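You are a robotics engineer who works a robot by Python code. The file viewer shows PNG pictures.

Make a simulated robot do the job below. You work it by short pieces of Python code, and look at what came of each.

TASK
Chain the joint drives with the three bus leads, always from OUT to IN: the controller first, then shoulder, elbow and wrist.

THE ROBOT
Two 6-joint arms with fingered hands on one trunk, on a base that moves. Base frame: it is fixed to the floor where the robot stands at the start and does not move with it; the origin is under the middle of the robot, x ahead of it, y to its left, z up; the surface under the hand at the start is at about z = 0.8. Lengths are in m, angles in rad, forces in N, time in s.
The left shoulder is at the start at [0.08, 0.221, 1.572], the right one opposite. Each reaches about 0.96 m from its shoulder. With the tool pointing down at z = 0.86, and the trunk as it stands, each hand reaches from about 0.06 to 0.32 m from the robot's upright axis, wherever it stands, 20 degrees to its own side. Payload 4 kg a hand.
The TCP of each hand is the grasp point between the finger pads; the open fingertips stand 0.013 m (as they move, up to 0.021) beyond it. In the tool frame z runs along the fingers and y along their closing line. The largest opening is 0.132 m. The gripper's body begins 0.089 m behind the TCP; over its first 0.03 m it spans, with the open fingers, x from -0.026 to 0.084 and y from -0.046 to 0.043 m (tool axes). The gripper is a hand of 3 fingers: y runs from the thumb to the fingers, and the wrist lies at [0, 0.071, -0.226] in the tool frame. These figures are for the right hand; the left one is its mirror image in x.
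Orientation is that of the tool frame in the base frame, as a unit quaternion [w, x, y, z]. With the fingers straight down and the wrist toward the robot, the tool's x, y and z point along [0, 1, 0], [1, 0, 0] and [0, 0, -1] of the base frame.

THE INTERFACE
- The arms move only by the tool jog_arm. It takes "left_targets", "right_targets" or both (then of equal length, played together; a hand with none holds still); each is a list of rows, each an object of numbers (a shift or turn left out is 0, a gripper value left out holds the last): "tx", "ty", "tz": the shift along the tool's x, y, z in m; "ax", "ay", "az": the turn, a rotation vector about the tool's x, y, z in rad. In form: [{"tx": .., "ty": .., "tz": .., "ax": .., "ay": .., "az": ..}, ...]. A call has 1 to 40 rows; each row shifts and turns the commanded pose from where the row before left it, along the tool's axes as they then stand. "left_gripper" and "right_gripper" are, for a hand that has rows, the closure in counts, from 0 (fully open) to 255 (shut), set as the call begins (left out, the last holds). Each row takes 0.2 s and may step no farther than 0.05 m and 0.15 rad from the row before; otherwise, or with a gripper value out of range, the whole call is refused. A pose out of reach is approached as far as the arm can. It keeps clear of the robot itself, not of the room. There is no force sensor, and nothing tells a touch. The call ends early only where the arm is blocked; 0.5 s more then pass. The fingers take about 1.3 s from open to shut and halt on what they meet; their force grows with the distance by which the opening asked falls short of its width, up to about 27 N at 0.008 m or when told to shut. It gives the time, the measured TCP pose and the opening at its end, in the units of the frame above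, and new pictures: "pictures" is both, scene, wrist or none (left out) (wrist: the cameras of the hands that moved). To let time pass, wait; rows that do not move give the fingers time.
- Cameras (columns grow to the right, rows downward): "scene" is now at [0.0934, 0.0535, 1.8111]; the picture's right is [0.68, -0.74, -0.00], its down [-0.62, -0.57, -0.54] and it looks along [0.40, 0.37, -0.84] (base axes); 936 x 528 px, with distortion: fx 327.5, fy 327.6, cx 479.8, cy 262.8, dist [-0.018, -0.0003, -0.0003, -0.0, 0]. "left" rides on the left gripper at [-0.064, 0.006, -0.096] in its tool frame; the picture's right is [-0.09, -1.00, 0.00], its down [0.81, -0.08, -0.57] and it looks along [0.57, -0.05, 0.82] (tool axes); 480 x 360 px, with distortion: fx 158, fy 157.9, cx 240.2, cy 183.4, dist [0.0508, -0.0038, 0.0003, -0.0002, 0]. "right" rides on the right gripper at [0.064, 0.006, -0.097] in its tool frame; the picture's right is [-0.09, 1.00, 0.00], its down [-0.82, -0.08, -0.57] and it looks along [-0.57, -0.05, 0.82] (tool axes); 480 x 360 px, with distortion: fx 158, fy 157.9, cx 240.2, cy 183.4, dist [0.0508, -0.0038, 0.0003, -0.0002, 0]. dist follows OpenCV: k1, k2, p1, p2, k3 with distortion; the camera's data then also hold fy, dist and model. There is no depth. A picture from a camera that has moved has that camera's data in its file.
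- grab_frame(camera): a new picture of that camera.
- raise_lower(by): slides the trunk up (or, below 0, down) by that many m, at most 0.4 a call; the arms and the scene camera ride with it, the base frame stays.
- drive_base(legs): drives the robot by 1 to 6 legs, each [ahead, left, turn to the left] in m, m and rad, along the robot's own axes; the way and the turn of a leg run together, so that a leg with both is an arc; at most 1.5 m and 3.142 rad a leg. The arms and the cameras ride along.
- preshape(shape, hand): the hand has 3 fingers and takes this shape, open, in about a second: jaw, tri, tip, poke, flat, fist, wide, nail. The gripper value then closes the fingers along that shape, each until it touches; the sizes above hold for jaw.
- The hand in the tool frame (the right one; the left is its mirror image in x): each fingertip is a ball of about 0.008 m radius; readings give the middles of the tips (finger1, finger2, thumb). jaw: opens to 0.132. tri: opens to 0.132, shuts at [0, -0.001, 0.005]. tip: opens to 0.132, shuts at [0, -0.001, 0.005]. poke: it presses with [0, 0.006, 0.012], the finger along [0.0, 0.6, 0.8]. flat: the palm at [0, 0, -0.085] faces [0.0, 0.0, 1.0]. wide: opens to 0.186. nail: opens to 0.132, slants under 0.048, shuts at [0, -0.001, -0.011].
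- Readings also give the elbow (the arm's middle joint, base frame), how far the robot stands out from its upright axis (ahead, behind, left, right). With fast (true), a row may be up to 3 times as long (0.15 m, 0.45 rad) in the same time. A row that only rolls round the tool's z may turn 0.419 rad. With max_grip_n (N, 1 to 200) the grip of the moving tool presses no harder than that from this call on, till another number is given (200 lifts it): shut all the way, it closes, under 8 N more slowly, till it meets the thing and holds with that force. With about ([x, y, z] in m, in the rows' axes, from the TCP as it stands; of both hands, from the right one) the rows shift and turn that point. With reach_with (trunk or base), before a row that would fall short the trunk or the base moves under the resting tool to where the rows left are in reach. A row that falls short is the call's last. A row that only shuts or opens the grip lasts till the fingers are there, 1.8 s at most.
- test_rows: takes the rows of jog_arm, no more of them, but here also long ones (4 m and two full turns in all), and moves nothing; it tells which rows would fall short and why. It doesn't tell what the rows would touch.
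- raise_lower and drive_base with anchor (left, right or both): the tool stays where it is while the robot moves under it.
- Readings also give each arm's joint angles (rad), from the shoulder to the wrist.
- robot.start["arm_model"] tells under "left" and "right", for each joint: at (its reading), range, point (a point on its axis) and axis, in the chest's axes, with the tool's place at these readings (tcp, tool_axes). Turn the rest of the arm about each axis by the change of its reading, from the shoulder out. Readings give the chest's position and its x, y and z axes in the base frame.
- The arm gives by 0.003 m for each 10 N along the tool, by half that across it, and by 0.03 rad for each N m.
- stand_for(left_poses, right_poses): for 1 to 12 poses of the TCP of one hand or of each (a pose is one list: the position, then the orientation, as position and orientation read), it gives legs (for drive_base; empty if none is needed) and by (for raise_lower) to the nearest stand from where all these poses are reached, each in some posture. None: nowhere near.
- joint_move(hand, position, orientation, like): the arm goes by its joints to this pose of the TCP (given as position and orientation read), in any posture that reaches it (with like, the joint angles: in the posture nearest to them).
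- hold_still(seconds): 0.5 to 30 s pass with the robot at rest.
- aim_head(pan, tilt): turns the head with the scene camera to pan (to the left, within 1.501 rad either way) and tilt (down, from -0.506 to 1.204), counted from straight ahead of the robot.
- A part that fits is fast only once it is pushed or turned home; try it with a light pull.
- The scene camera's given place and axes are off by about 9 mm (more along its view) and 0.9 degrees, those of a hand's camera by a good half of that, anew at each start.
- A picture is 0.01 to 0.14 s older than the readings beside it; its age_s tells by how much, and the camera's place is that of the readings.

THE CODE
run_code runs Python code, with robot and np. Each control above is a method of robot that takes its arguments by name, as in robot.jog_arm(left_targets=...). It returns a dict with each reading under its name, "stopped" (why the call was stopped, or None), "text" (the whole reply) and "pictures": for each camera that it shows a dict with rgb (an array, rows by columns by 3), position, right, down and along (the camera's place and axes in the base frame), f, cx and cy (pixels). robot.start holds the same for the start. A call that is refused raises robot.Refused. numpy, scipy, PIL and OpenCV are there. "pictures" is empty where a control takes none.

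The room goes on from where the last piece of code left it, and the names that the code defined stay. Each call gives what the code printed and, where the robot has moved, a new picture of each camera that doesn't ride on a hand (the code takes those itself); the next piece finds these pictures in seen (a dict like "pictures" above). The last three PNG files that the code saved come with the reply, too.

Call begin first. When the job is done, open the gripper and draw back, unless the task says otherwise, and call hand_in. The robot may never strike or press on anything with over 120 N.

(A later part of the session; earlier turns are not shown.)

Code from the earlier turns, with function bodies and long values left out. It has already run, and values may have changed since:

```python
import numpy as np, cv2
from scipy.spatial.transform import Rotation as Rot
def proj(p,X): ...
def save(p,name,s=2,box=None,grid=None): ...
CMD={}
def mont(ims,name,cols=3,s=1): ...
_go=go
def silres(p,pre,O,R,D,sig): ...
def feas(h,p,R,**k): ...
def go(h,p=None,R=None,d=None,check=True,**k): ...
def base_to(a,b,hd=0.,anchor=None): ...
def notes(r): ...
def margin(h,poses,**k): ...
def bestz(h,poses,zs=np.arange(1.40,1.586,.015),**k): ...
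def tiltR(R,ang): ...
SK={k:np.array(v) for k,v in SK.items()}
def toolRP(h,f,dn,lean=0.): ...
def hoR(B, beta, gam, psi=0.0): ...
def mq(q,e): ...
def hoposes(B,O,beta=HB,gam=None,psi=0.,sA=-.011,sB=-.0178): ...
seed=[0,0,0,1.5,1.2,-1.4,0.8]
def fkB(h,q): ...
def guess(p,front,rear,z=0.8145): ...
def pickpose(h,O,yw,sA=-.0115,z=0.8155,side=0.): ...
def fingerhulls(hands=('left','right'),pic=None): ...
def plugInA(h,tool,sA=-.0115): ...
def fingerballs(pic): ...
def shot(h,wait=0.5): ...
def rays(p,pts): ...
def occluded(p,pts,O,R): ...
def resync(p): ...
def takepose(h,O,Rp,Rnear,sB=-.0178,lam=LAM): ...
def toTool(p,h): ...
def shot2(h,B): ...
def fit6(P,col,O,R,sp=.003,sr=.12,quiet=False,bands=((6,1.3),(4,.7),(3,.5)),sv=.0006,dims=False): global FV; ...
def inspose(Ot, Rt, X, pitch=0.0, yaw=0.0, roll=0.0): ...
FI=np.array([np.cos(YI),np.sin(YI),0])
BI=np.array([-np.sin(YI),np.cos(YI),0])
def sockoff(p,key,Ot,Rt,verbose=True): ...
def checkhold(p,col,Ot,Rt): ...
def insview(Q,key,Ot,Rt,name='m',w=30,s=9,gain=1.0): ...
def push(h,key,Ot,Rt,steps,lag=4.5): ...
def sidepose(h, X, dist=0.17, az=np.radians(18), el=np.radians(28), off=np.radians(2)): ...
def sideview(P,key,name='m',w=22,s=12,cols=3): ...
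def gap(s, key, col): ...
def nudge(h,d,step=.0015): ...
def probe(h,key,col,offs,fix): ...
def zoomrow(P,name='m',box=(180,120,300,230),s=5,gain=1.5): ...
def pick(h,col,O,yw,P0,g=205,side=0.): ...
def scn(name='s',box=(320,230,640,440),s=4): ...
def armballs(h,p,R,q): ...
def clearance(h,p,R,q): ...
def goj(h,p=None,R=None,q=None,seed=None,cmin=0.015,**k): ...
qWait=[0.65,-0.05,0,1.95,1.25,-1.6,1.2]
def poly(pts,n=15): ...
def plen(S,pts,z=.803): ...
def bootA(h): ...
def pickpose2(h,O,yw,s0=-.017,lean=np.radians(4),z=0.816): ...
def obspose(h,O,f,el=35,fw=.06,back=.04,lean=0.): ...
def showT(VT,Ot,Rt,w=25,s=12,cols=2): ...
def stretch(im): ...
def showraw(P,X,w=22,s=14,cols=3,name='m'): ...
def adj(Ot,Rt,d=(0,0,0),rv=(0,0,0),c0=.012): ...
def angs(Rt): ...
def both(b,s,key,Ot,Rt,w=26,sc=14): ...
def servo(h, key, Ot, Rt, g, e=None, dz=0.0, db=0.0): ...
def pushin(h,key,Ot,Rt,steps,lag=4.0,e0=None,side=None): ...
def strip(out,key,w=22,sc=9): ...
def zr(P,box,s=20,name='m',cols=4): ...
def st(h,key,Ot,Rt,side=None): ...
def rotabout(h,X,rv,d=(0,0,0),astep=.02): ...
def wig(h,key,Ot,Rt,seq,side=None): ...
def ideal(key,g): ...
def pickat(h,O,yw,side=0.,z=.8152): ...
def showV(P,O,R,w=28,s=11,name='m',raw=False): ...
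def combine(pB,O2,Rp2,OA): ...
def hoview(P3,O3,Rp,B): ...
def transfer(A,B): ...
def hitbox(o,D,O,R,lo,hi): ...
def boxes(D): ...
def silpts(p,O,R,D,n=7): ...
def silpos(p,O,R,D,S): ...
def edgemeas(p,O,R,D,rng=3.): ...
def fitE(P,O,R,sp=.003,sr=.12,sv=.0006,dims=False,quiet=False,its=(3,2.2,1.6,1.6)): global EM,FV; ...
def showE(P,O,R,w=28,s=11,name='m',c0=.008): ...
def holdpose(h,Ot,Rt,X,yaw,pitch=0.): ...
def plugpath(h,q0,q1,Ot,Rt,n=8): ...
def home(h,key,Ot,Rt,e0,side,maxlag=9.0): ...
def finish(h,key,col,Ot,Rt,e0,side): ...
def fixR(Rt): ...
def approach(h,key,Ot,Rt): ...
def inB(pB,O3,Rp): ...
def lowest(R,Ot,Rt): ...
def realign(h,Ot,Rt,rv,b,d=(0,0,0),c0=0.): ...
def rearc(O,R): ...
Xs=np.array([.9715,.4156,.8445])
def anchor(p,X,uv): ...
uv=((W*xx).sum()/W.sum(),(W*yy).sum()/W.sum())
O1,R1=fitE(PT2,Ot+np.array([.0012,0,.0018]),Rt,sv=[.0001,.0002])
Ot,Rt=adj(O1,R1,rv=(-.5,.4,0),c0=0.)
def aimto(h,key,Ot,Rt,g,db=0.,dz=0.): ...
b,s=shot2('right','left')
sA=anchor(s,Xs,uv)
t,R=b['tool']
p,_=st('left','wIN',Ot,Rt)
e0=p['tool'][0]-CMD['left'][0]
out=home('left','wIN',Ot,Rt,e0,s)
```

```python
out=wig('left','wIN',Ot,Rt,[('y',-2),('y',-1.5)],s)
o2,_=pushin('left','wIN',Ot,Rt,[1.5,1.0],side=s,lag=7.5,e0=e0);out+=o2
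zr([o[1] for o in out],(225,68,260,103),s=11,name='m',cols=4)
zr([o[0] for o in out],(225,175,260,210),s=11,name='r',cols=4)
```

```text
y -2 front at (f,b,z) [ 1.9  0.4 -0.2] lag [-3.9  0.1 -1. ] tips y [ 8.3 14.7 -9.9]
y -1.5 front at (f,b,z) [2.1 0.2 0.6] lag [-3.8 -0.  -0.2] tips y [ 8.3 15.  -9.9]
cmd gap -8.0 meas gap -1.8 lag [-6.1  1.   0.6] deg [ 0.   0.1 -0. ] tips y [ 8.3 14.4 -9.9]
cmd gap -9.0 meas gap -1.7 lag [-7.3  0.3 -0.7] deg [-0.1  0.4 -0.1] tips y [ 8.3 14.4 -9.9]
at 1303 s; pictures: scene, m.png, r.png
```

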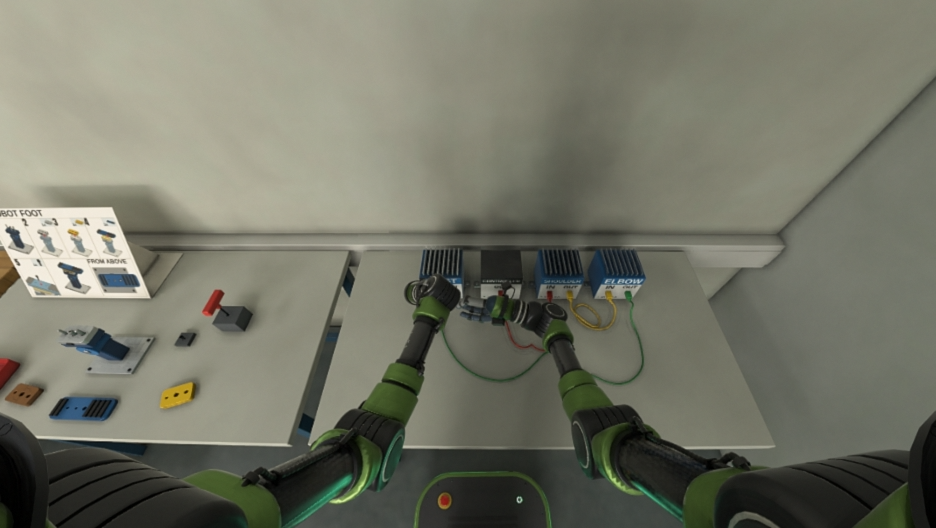

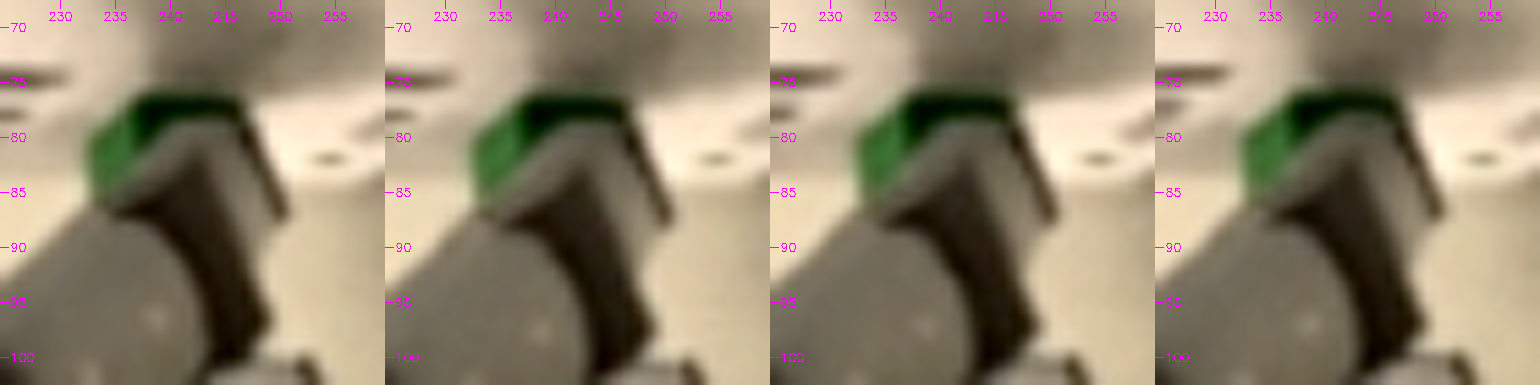

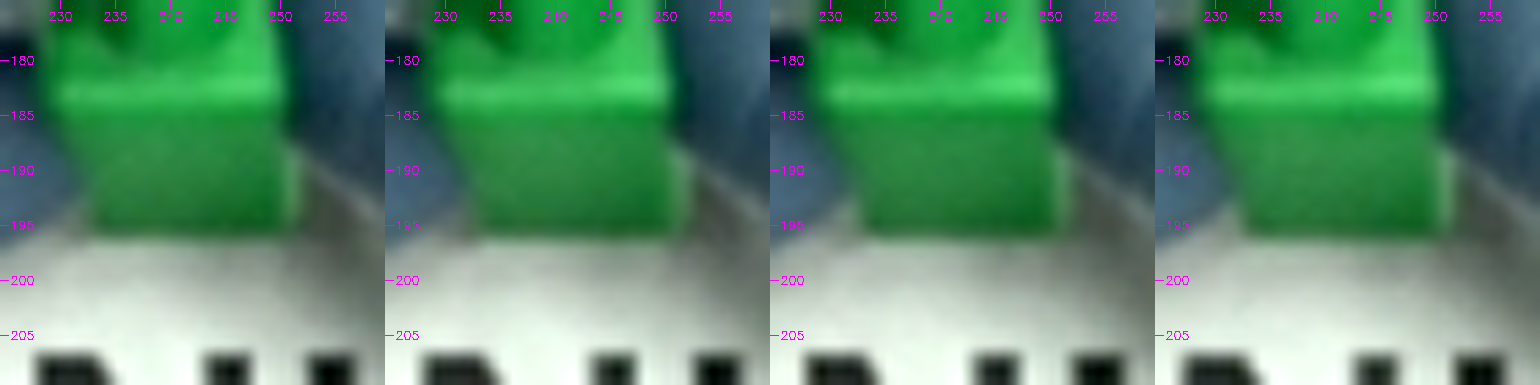

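```python
b,s=finish('left','wIN','g',Ot,Rt,e0,s)
```

```text
front at (f,b,z) [ 1.6  0.1 -0.8] lag [ 0.2 -0.2 -1.4] tips y [ 8.3 14.4 -9.9]
front at (f,b,z) [ 2.1 -0.  -0.1] lag [ 3.7 -0.5 -0.7] tips y [ 8.3 14.  -9.9]
front at (f,b,z) [ 1.9 -0.1 -0.6] lag [ 0.  -0.5 -1.2] tips y [ 8.3 14.9 -9.9]
left grip 215 w 0.0211 [[-0.0122, 0.0198, 0.0064], [0.0129, 0.019, 0.0046], [-0.0008, -0.0206, 0.0052]]
left grip 198 w 0.0272 [[-0.0119, 0.0218, 0.006], [0.0121, 0.022, 0.0054], [0.0004, -0.0248, 0.0035]]
left at [0.9315 0.4209 0.8798] err mm [-1.5 -0.6 -0.1] deg [-0.14  0.    0.06] w 0.0275 q [-0.29  0.18  0.    1.46 -0.79 -1.34 -1.19]
gap -0.2
at 1311 s; pictures: scene, m.png
```

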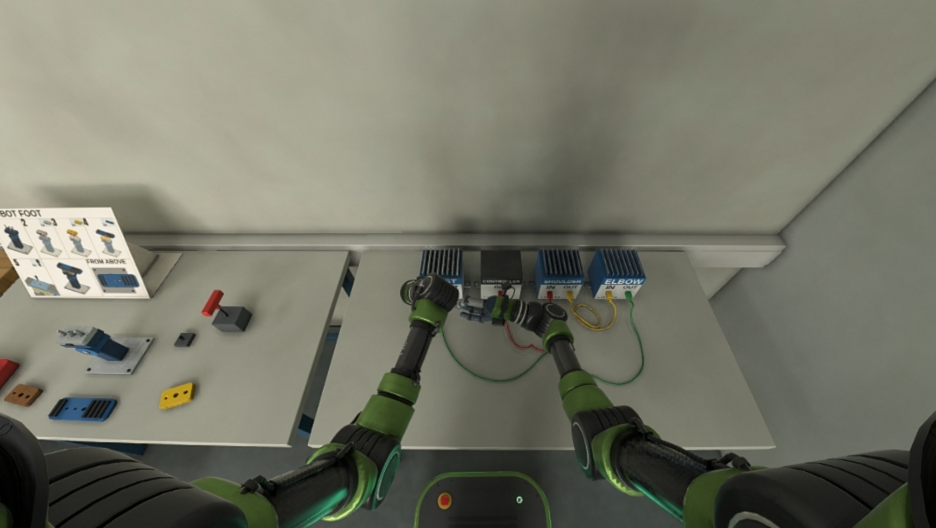

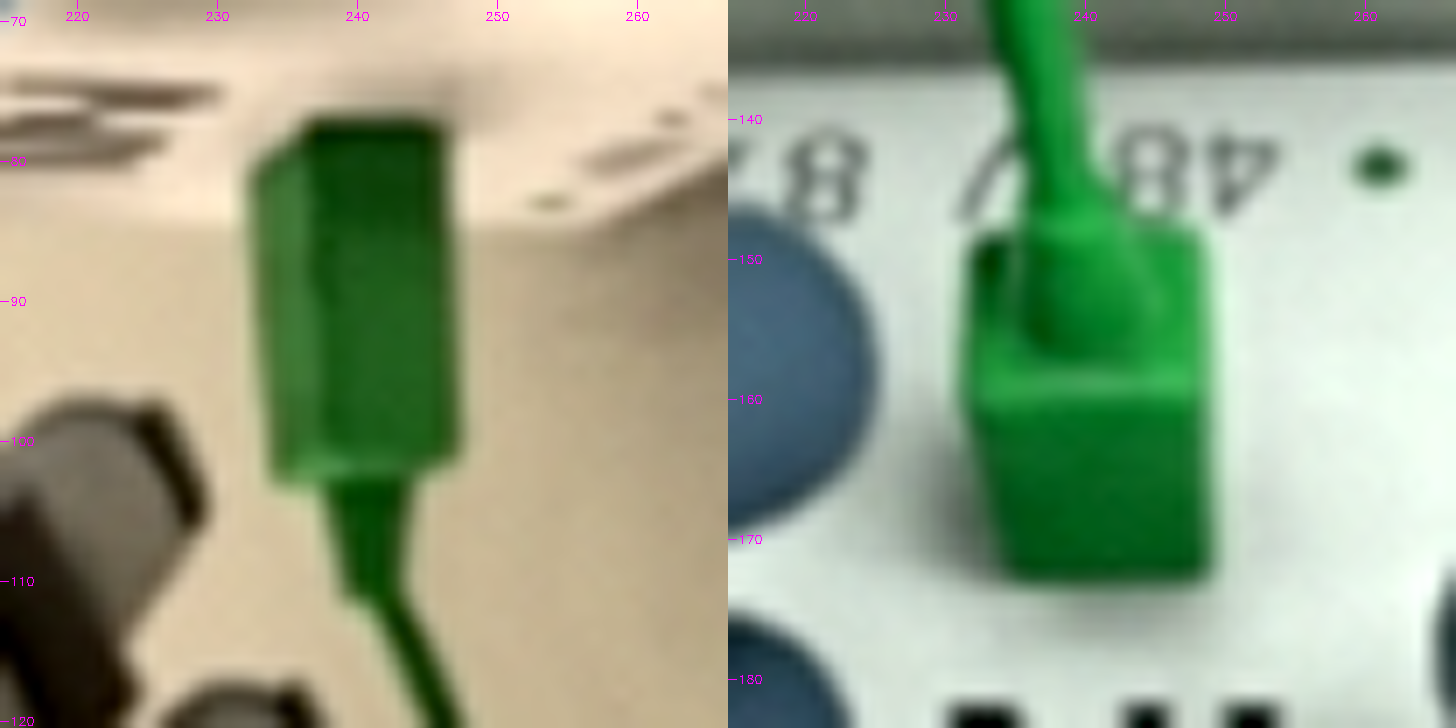

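```python
go('right',d=[-.01,-.06,.05])
R=CMD['left'][1];go('left',d=-R[:,2]*.07)
go('right',d=[-.02,-.12,.04])
goj('left',q=qWait)
CK={}
def look(h,key,dist=.23,el=34):
    ps=sidepose(h,SK[key],dist=dist,az=np.radians(17),el=np.radians(el));ok,q=feas(h,*ps,q0=seed);c=clearance(h,*ps,q);print(key,ok,q.round(2),c.round(3))
    if not ok or c[1]<.015 or c[2]<.08: return None
    goj(h,*ps,seed=seed);CK[key]=shot(h);return CK[key]
look('right','cOUT')
if 'cOUT' in CK: showraw([CK['cOUT']],SK['cOUT']-FI*.016,w=26,s=14);save(CK['cOUT'],'r',s=2)
```

```text
right at [0.8669 0.2566 0.9528] err mm [-0.9 -0.9 -1.3] deg [ 0.11  0.1  -0.09] w 0.0132 q [ 0.04  0.14  0.    1.24  1.84 -1.45  1.23]
left at [0.902  0.4246 0.9415] err mm [ 1.7 -0.9 -0.2] deg [-0.14 -0.11 -0.06] w 0.0276 q [-0.3   0.1   0.    1.74 -0.78 -1.49 -1.32]
right at [0.8476 0.1372 0.9938] err mm [-0.2 -0.3 -0.3] deg [ 0.11  0.1  -0.09] w 0.0132 q [ 0.34  0.12  0.    1.39  1.81 -1.7   1.42]
 clearance (arm,boxes,top,wall) [0.199 0.01  0.128 0.212] start [0.185 0.033 0.133 0.241]
Traceback (most recent call last):
  File "code226", line 4, in <module>
    goj('left',q=qWait)
    ~~~^^^^^^^^^^^^^^^^
  File "code70", line 22, in goj
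    if not k.get('dry') and (m<np.minimum(np.array([cmin,.015,.0,.03]),cl[0]-.004)).any(): raise RuntimeError('too close')
                                                                                           ^^^^^^^^^^^^^^^^^^^^^^^^^^^^^^^
RuntimeError: too close
at 1315 s; pictures: scene
```

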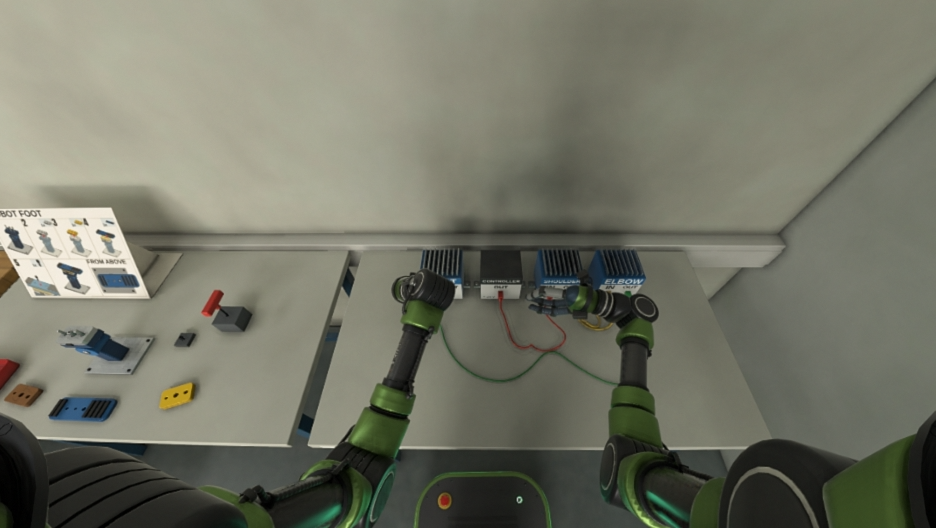

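```python
go('left',d=[-.04,.02,.05])
goj('left',q=qWait)
CK={}
def look(h,key,dist=.23,el=34):
    ps=sidepose(h,SK[key],dist=dist,az=np.radians(17),el=np.radians(el));ok,q=feas(h,*ps,q0=seed);c=clearance(h,*ps,q);print(key,ok,q.round(2),c.round(3))
    if not ok or c[1]<.015 or c[2]<.08: return None
    goj(h,*ps,seed=seed);CK[key]=shot(h);return CK[key]
look('right','cOUT')
if 'cOUT' in CK: showraw([CK['cOUT']],SK['cOUT']-FI*.016,w=26,s=14);save(CK['cOUT'],'r',s=2)
```

```text
left at [0.8607 0.4449 0.9915] err mm [ 0.4 -0.7 -0.2] deg [-0.22  0.14  0.03] w 0.0276 q [-0.28  0.02  0.    1.98 -0.76 -1.6  -1.45]
 clearance (arm,boxes,top,wall) [0.229 0.057 0.171 0.233] start [0.228 0.087 0.183 0.282]
left at [0.8355 0.6051 1.0237] err [ 1.4 -0.8  0.4] [0.02 0.14 0.12] w 0.0276 q [ 0.65 -0.06  0.    1.97  1.25 -1.6   1.21]
cOUT True [ 0.34  0.25  0.    1.08  1.64 -1.7   1.19] [0.366 0.035 0.09  0.231]
 clearance (arm,boxes,top,wall) [0.344 0.035 0.09  0.23 ] start [0.343 0.097 0.162 0.26 ]
right at [0.8728 0.1179 0.9167] err [-0.4 -1.2 -0.6] [-0.09 -0.06 -0.14] w 0.0132 q [ 0.34  0.23  0.    1.11  1.64 -1.71  1.2 ]
at 1325 s; pictures: scene, m.png, r.png
```

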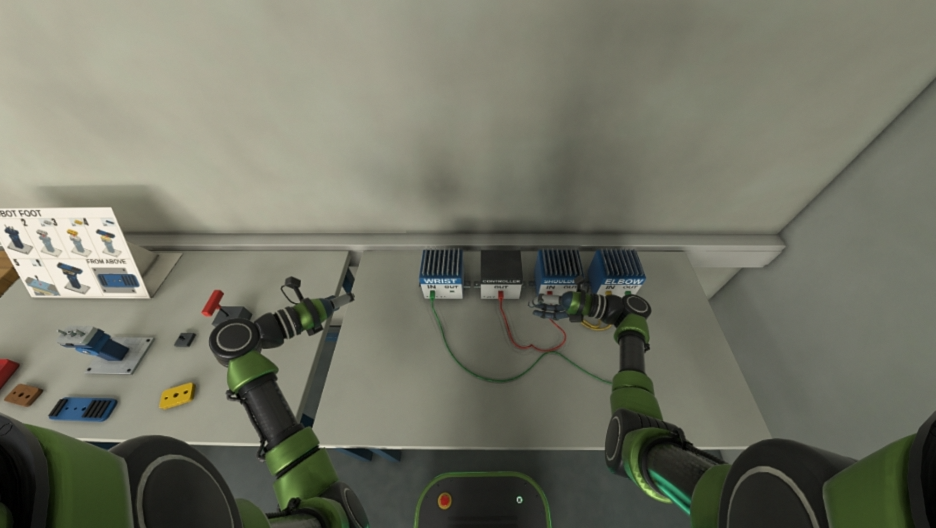

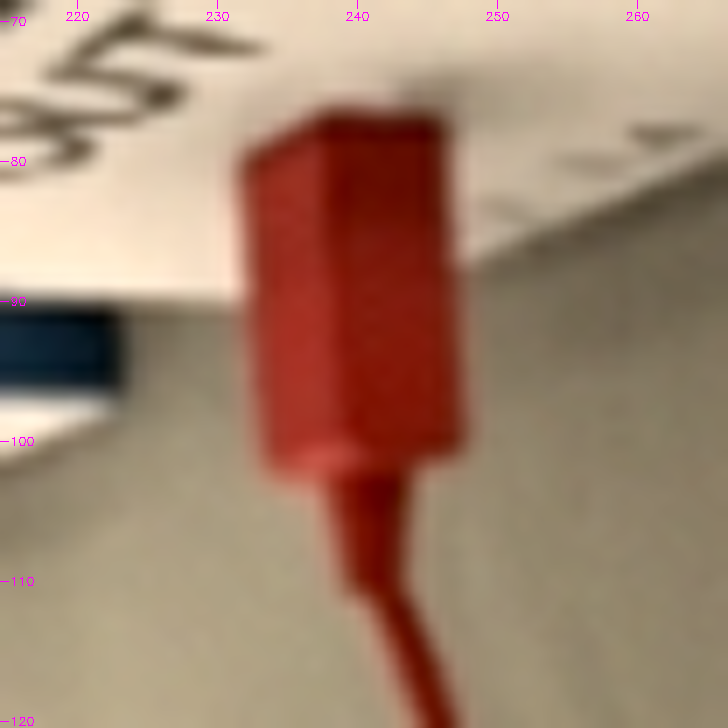

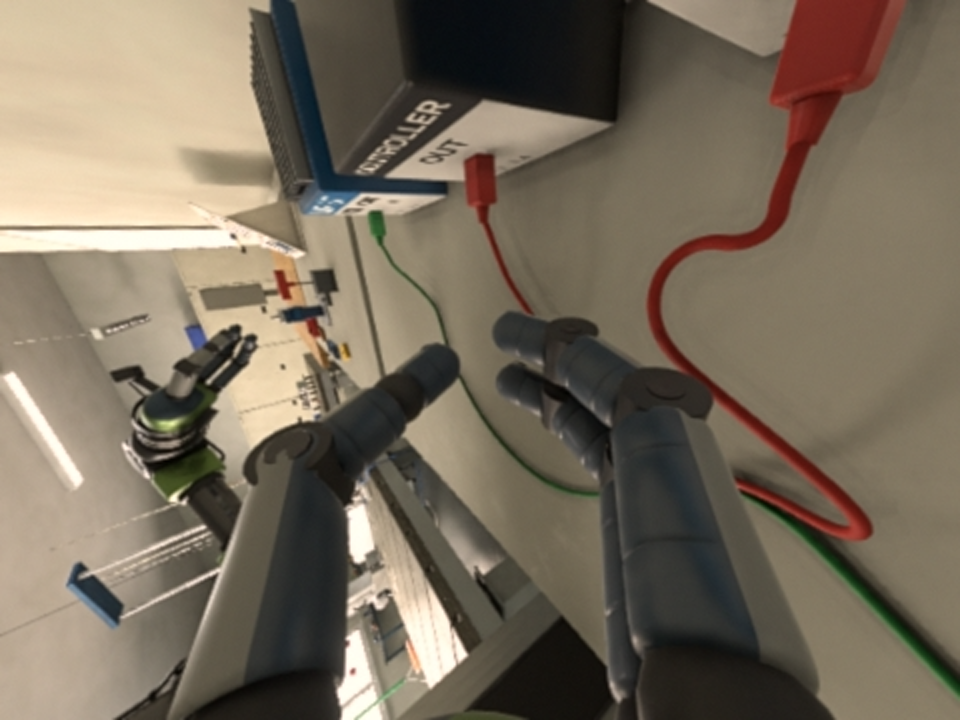

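```python
go('right',d=[0,0,.015])
base_to(.303,.10,0.);c1=shot('right')
base_to(.300,-.075,0.);c2=shot('right')
Q=[]
ims=[]
for p,k in ((c1,'sIN'),(c1,'sOUT'),(c2,'eIN'),(c2,'eOUT')):
    u,v=np.round(proj(p,SK[k]-FI*.012)[0]).astype(int);w=30
    im=cv2.resize(stretch(p['rgb'][max(0,v-w):v+w,u-w:u+w].copy()),(600,600),interpolation=cv2.INTER_CUBIC).copy();cv2.putText(im,k,(10,30),0,1,(255,0,255),2);ims.append(im)
mont(ims,'m',cols=2)
mont([cv2.resize(p['rgb'],None,fx=1.6,fy=1.6) for p in (c1,c2)],'r',cols=2)
```

```text
right at [0.8736 0.1182 0.932 ] err mm [ 0.4 -0.9 -0.3] deg [-0.43  0.09 -0.01] w 0.0132 q [ 0.34  0.22  0.    1.18  1.65 -1.7   1.25]
base [ 0.3042  0.1029 -0.0023]
base [ 0.2957 -0.073  -0.0013]
at 1331 s; pictures: scene, m.png, r.png
```

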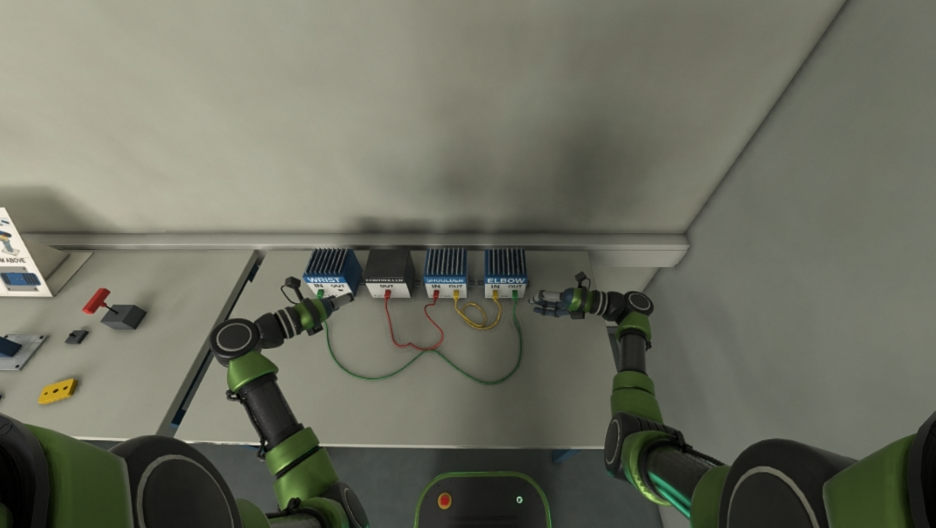

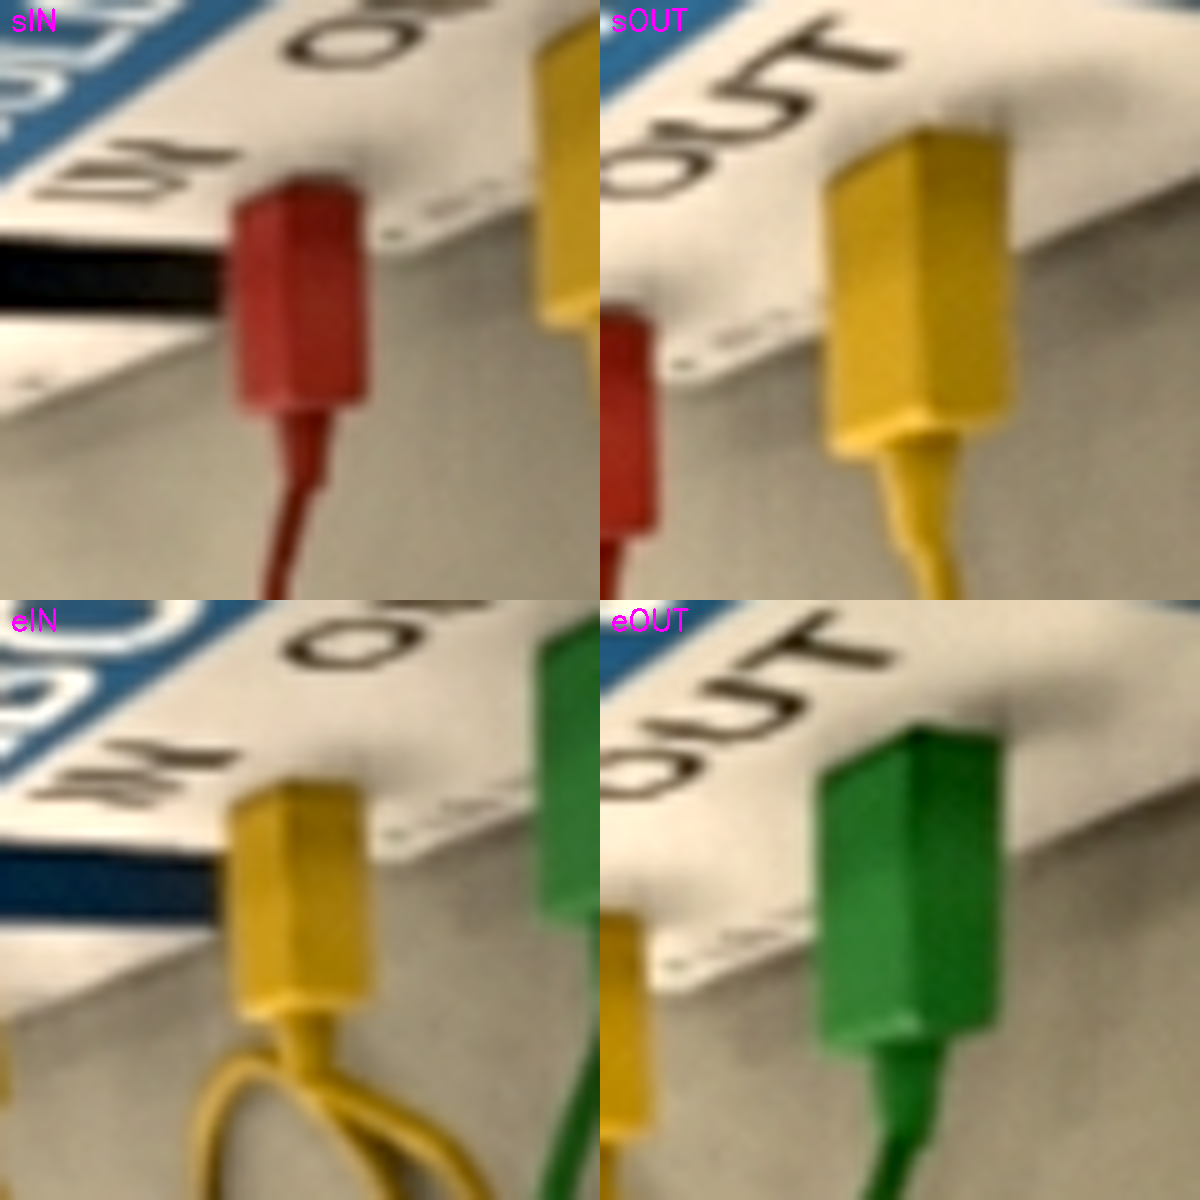

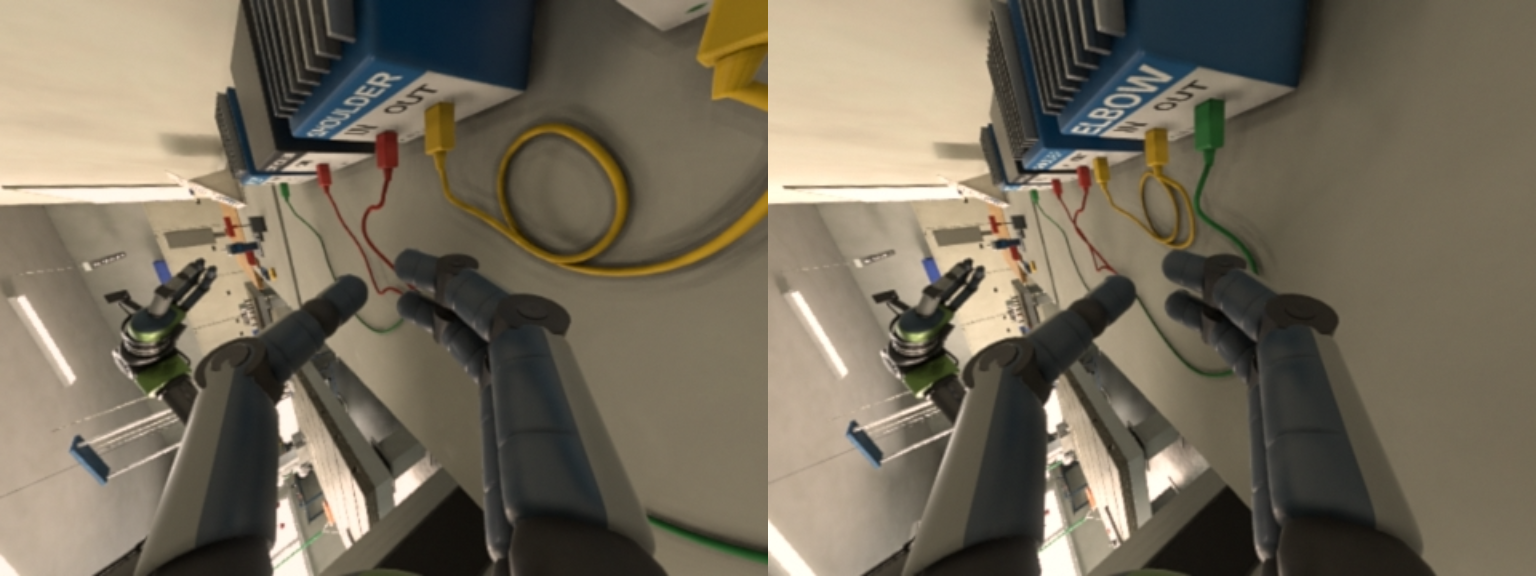

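```python
base_to(.30,.06,0.)
p=look('right','sIN',dist=.18,el=48)
if p is not None:
    print('gap',gap(p,'sIN','r'));showraw([p],SK['sIN']-FI*.014,w=30,s=14);save(p,'r',s=2)
```

```text
base [0.3013 0.0577 0.0037]
sIN True [ 0.03  0.22  0.    1.24  1.44 -1.4   1.31] [0.325 0.027 0.084 0.212]
 clearance (arm,boxes,top,wall) [0.325 0.027 0.084 0.212] start [0.361 0.052 0.106 0.239]
right at [0.8849 0.0194 0.9027] err [-1.4 -0.3  0.1] [-0.05  0.09  0.02] w 0.0132 q [ 0.03  0.2   0.    1.27  1.44 -1.4   1.32]
gap 0.2
at 1334 s; pictures: scene, m.png, r.png
```

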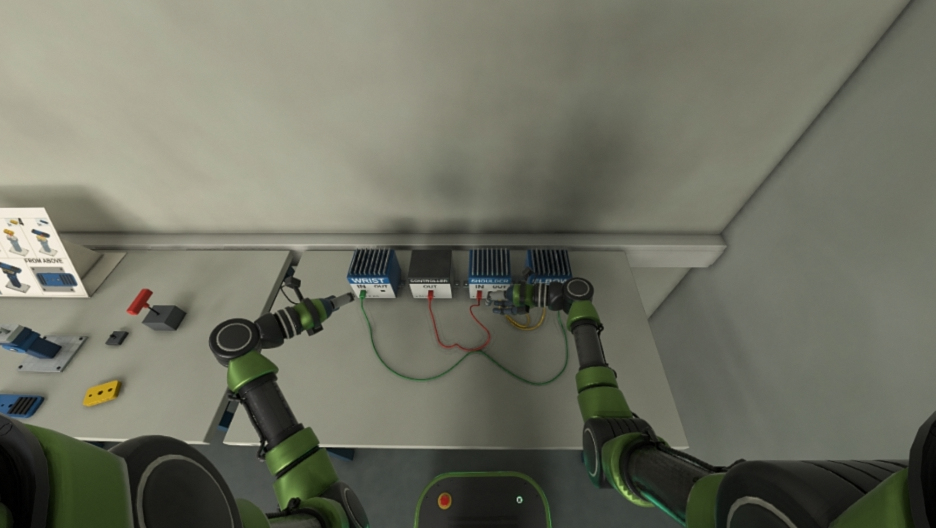

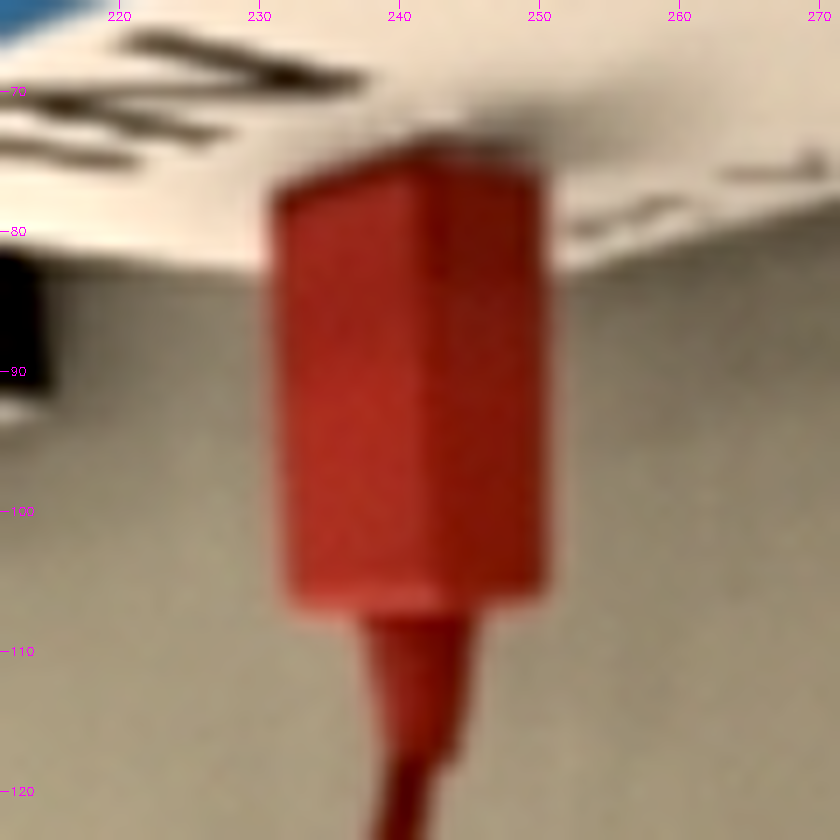

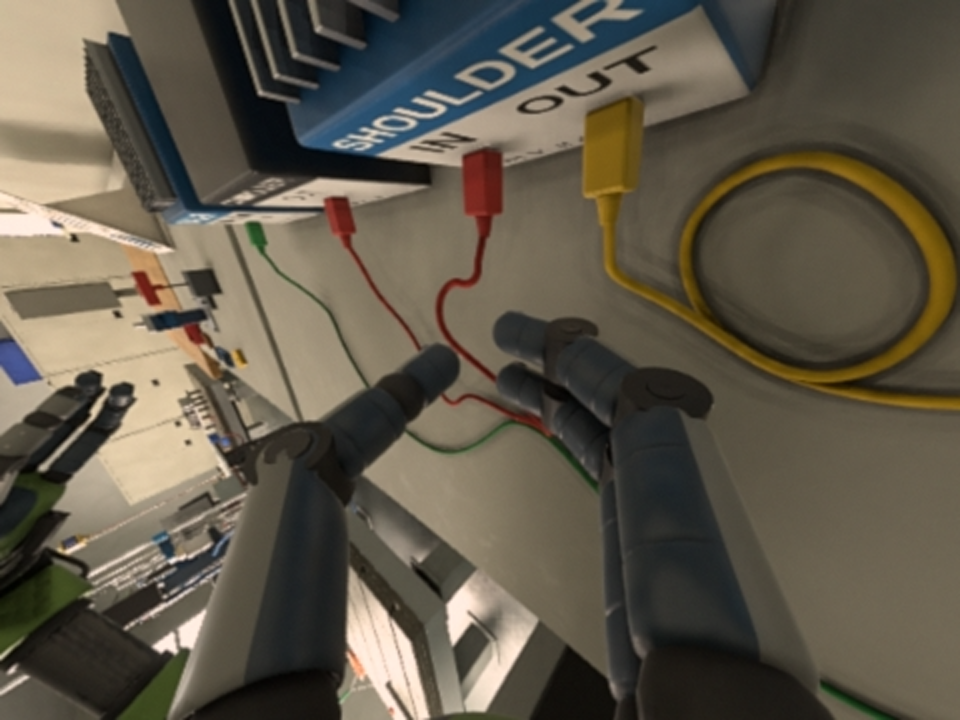

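```python
A={'sIN':p}
def look2(h,key,dist=.18,el=48,az=17):
    ps=sidepose(h,SK[key],dist=dist,az=np.radians(az),el=np.radians(el));ok,q=feas(h,*ps,q0=seed);c=clearance(h,*ps,q);print(key,ok,q.round(2),c.round(3))
    if not ok or c[1]<.018 or c[2]<.08: return None
    go(h,*ps);return shot(h)
for k in ('cOUT','sOUT','eIN'): A[k]=look2('right',k)
ims=[]
for k,p in A.items():
    if p is None: continue
    print(k,gap(p,k,dict(sIN='r',cOUT='r',sOUT='y',eIN='y')[k]))
    u,v=np.round(proj(p,SK[k]-FI*.008)[0]).astype(int);w=20
    im=cv2.resize(stretch(p['rgb'][v-w:v+w,u-w:u+w].copy()),(640,640),interpolation=cv2.INTER_CUBIC).copy();cv2.putText(im,k,(10,630),0,1,(255,0,255),2);ims.append(im)
mont(ims,'m',cols=2)
```

```text
cOUT True [-0.29  0.29  0.    1.14  1.48 -1.08  1.33] [0.186 0.026 0.084 0.21 ]
right at [0.8871 0.1669 0.9018] err mm [-1.5 -1.8 -0.8] deg [-0.05  0.09  0.02] w 0.0132 q [-0.29  0.27  0.    1.18  1.47 -1.08  1.34]
sOUT True [ 0.16  0.23  0.    1.22  1.43 -1.52  1.3 ] [0.343 0.028 0.084 0.213]
right at [ 0.8837 -0.042   0.9039] err mm [-1.6 -1.7  1.3] deg [ 0.03 -0.04 -0.01] w 0.0132 q [ 0.17  0.22  0.    1.25  1.43 -1.53  1.3 ]
eIN True [ 0.4   0.33  0.    1.08  1.39 -1.76  1.22] [0.391 0.033 0.084 0.215]
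right at [ 0.8817 -0.1617  0.9044] err mm [-1.4 -1.4  1.6] deg [ 0.15 -0.03 -0.12] w 0.0132 q [ 0.41  0.32  0.    1.11  1.39 -1.77  1.22]
sIN 0.2
cOUT 0.1
sOUT -0.3
eIN -0.0
at 1342 s; pictures: scene, m.png
```

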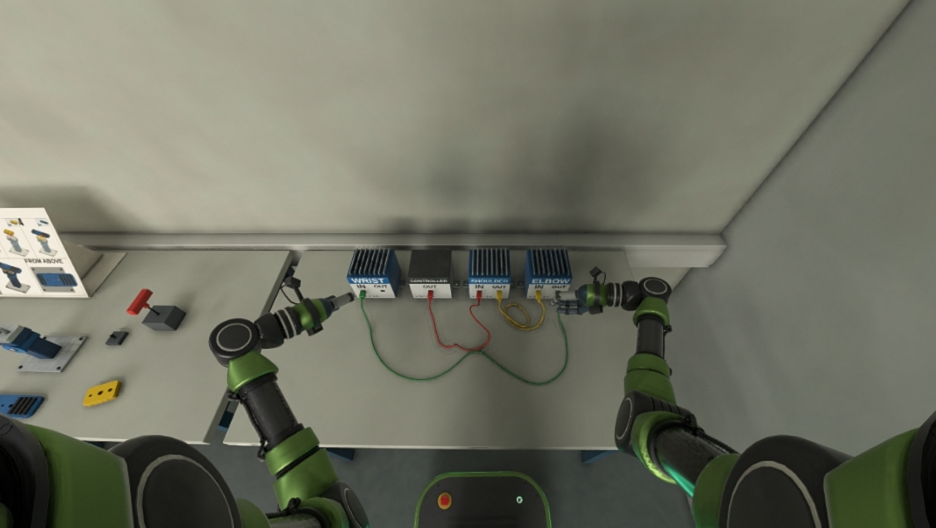

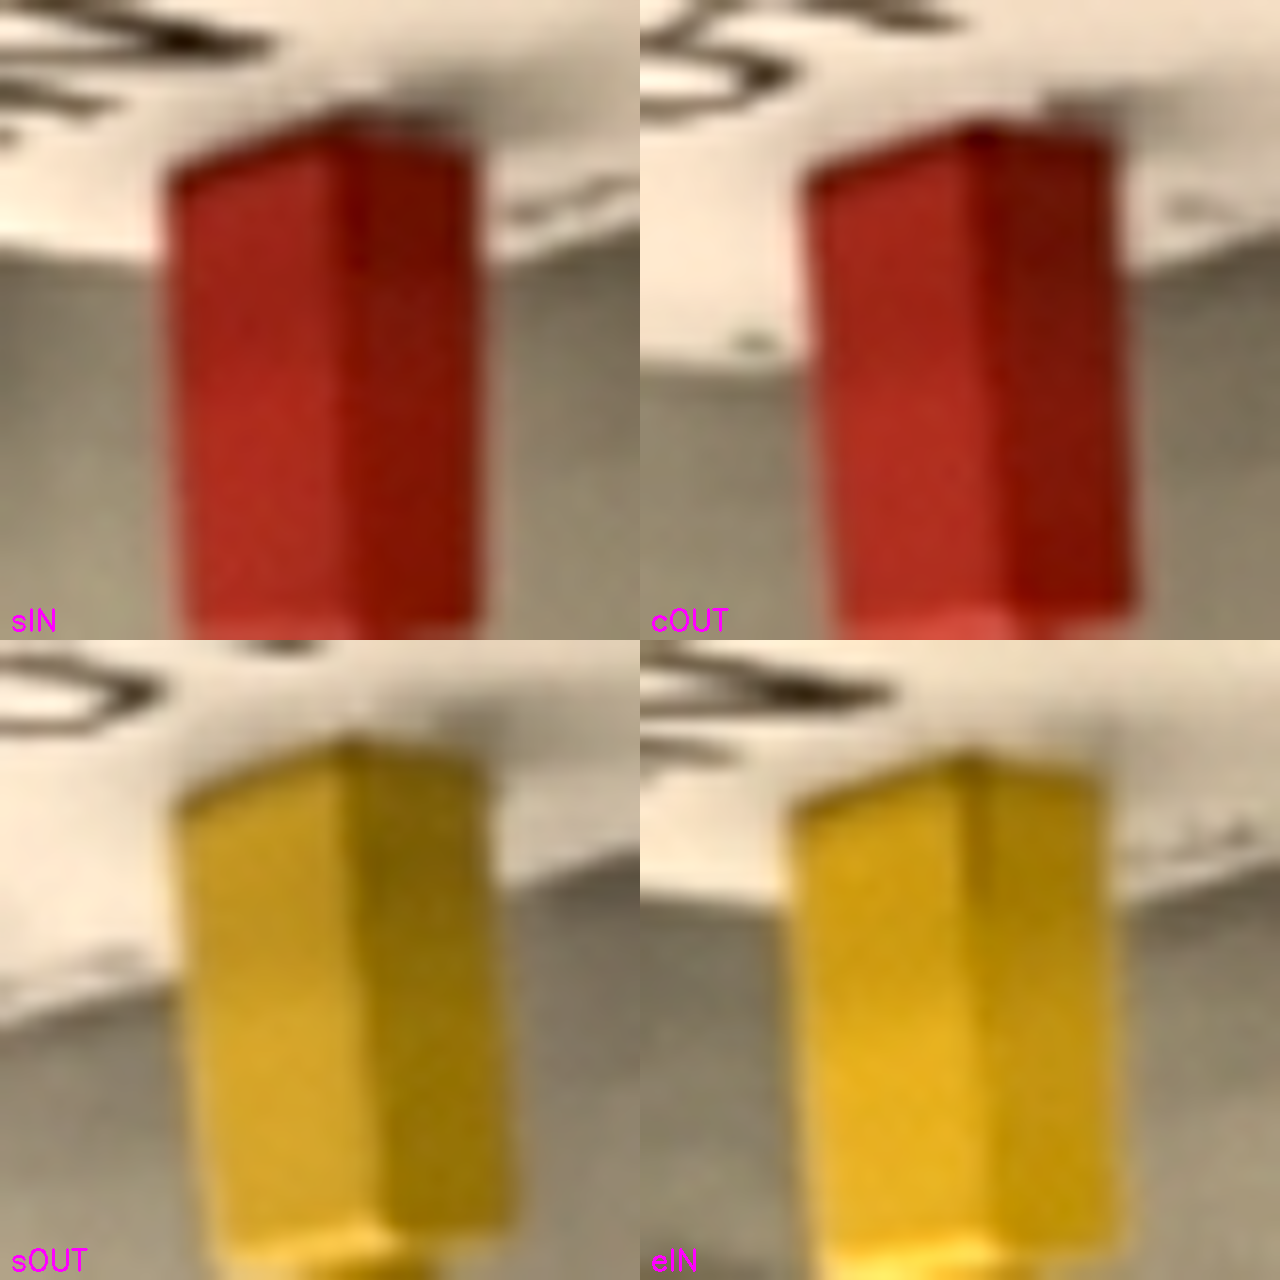

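```python
for el in (55,62,70):
  for az in (4,8,12):
    for dist in (.17,.2):
        ps=sidepose('right',SK['sIN'],dist=dist,az=np.radians(az),el=np.radians(el));ok,q=feas('right',*ps,q0=seed);c=clearance('right',*ps,q);print(el,az,dist,ok,q.round(2),c.round(3),ps[0].round(3))
```

```text
55 4 0.17 True [-0.01  0.35  0.    1.14  1.31 -1.48  1.46] [0.316 0.011 0.093 0.182] [0.898 0.025 0.907]
55 4 0.2 True [ 0.03  0.33  0.    1.24  1.31 -1.53  1.53] [0.327 0.019 0.117 0.183] [0.897 0.008 0.932]
55 8 0.17 True [-0.01  0.31  0.    1.19  1.31 -1.44  1.45] [0.314 0.015 0.091 0.189] [0.896 0.027 0.905]
55 8 0.2 True [ 0.02  0.29  0.    1.29  1.31 -1.5   1.51] [0.324 0.024 0.115 0.191] [0.893 0.01  0.93 ]
55 12 0.17 True [-0.02  0.28  0.    1.23  1.31 -1.41  1.43] [0.311 0.02  0.088 0.196] [0.893 0.029 0.903]
55 12 0.2 True [ 0.01  0.26  0.    1.33  1.3  -1.46  1.5 ] [0.321 0.028 0.113 0.2  ] [0.889 0.012 0.928]
62 4 0.17 True [-0.06  0.35  0.    1.22  1.18 -1.45  1.56] [0.303 0.011 0.1   0.18 ] [0.899 0.033 0.911]
62 4 0.2 True [-0.03  0.33  0.    1.32  1.18 -1.51  1.63] [0.31  0.023 0.126 0.181] [0.898 0.019 0.938]
62 8 0.17 True [-0.07  0.32  0.    1.26  1.18 -1.42  1.55] [0.301 0.015 0.098 0.186] [0.897 0.034 0.909]
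62 8 0.2 True [-0.04  0.3   0.    1.35  1.17 -1.48  1.62] [0.308 0.026 0.124 0.188] [0.895 0.02  0.936]
62 12 0.17 True [-0.07  0.29  0.    1.29  1.18 -1.4   1.54] [0.299 0.018 0.096 0.192] [0.894 0.035 0.907]
62 12 0.2 True [-0.04  0.27  0.    1.39  1.17 -1.45  1.6 ] [0.305 0.029 0.122 0.195] [0.892 0.021 0.934]
70 4 0.17 True [-0.13  0.36  0.    1.28  1.03 -1.44  1.67] [0.287 0.012 0.106 0.179] [0.9   0.042 0.915]
70 4 0.2 True [-0.11  0.35  0.    1.37  1.03 -1.5   1.73] [0.29  0.026 0.134 0.18 ] [0.899 0.032 0.943]
70 8 0.17 True [-0.13  0.34  0.    1.3   1.03 -1.42  1.66] [0.286 0.014 0.105 0.183] [0.898 0.043 0.913]
70 8 0.2 True [-0.11  0.33  0.    1.4   1.02 -1.48  1.72] [0.289 0.028 0.133 0.185] [0.896 0.033 0.941]
70 12 0.17 True [-0.14  0.32  0.    1.33  1.02 -1.4   1.65] [0.284 0.016 0.103 0.187] [0.896 0.044 0.912]
70 12 0.2 True [-0.12  0.31  0.    1.42  1.01 -1.46  1.72] [0.287 0.03  0.131 0.189] [0.894 0.033 0.94 ]
at 1342 s; pictures: none, as the robot has not moved
```

```python
go('right',d=[0,0,.03])
Bv={}
for k in ('eIN','sIN','cOUT'): Bv[k]=look2('right',k,dist=.2,el=62,az=4)
ims=[]
for k,p in Bv.items():
    if p is None: continue
    u,v=np.round(proj(p,SK[k]-FI*.008)[0]).astype(int);w=19
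    im=cv2.resize(stretch(p['rgb'][v-w:v+w,u-w:u+w].copy()),(532,532),interpolation=cv2.INTER_CUBIC).copy();cv2.putText(im,k,(10,520),0,1,(255,0,255),2);ims.append(im)
mont(ims,'m',cols=3);save(Bv['sIN'],'r',s=2)
```

```text
right at [ 0.8823 -0.162   0.9328] err mm [-0.9 -1.7  0. ] deg [-0.05  0.09  0.02] w 0.0132 q [ 0.41  0.3   0.    1.23  1.41 -1.78  1.32]
eIN True [ 0.32  0.4   0.    1.21  1.19 -1.82  1.46] [0.395 0.026 0.127 0.185]
right at [ 0.8937 -0.1633  0.9375] err mm [-1.1 -1.9 -0.5] deg [ 0.02 -0.04  0.06] w 0.0132 q [ 0.33  0.39  0.    1.24  1.19 -1.83  1.47]
sIN True [-0.03  0.33  0.    1.32  1.18 -1.51  1.63] [0.31  0.023 0.126 0.181]
right at [0.8965 0.0161 0.939 ] err mm [-1.4 -2.5  1.2] deg [-0.11  0.01 -0.06] w 0.0132 q [-0.03  0.32  0.    1.35  1.18 -1.52  1.63]
cOUT True [-0.32  0.42  0.    1.18  1.15 -1.23  1.7 ] [0.174 0.021 0.126 0.179]
right at [0.9003 0.1669 0.9367] err mm [ 0.2 -0.7 -1.1] deg [-0.01 -0.04  0.05] w 0.0132 q [-0.31  0.4   0.    1.22  1.14 -1.24  1.71]
at 1349 s; pictures: scene, m.png, r.png
```

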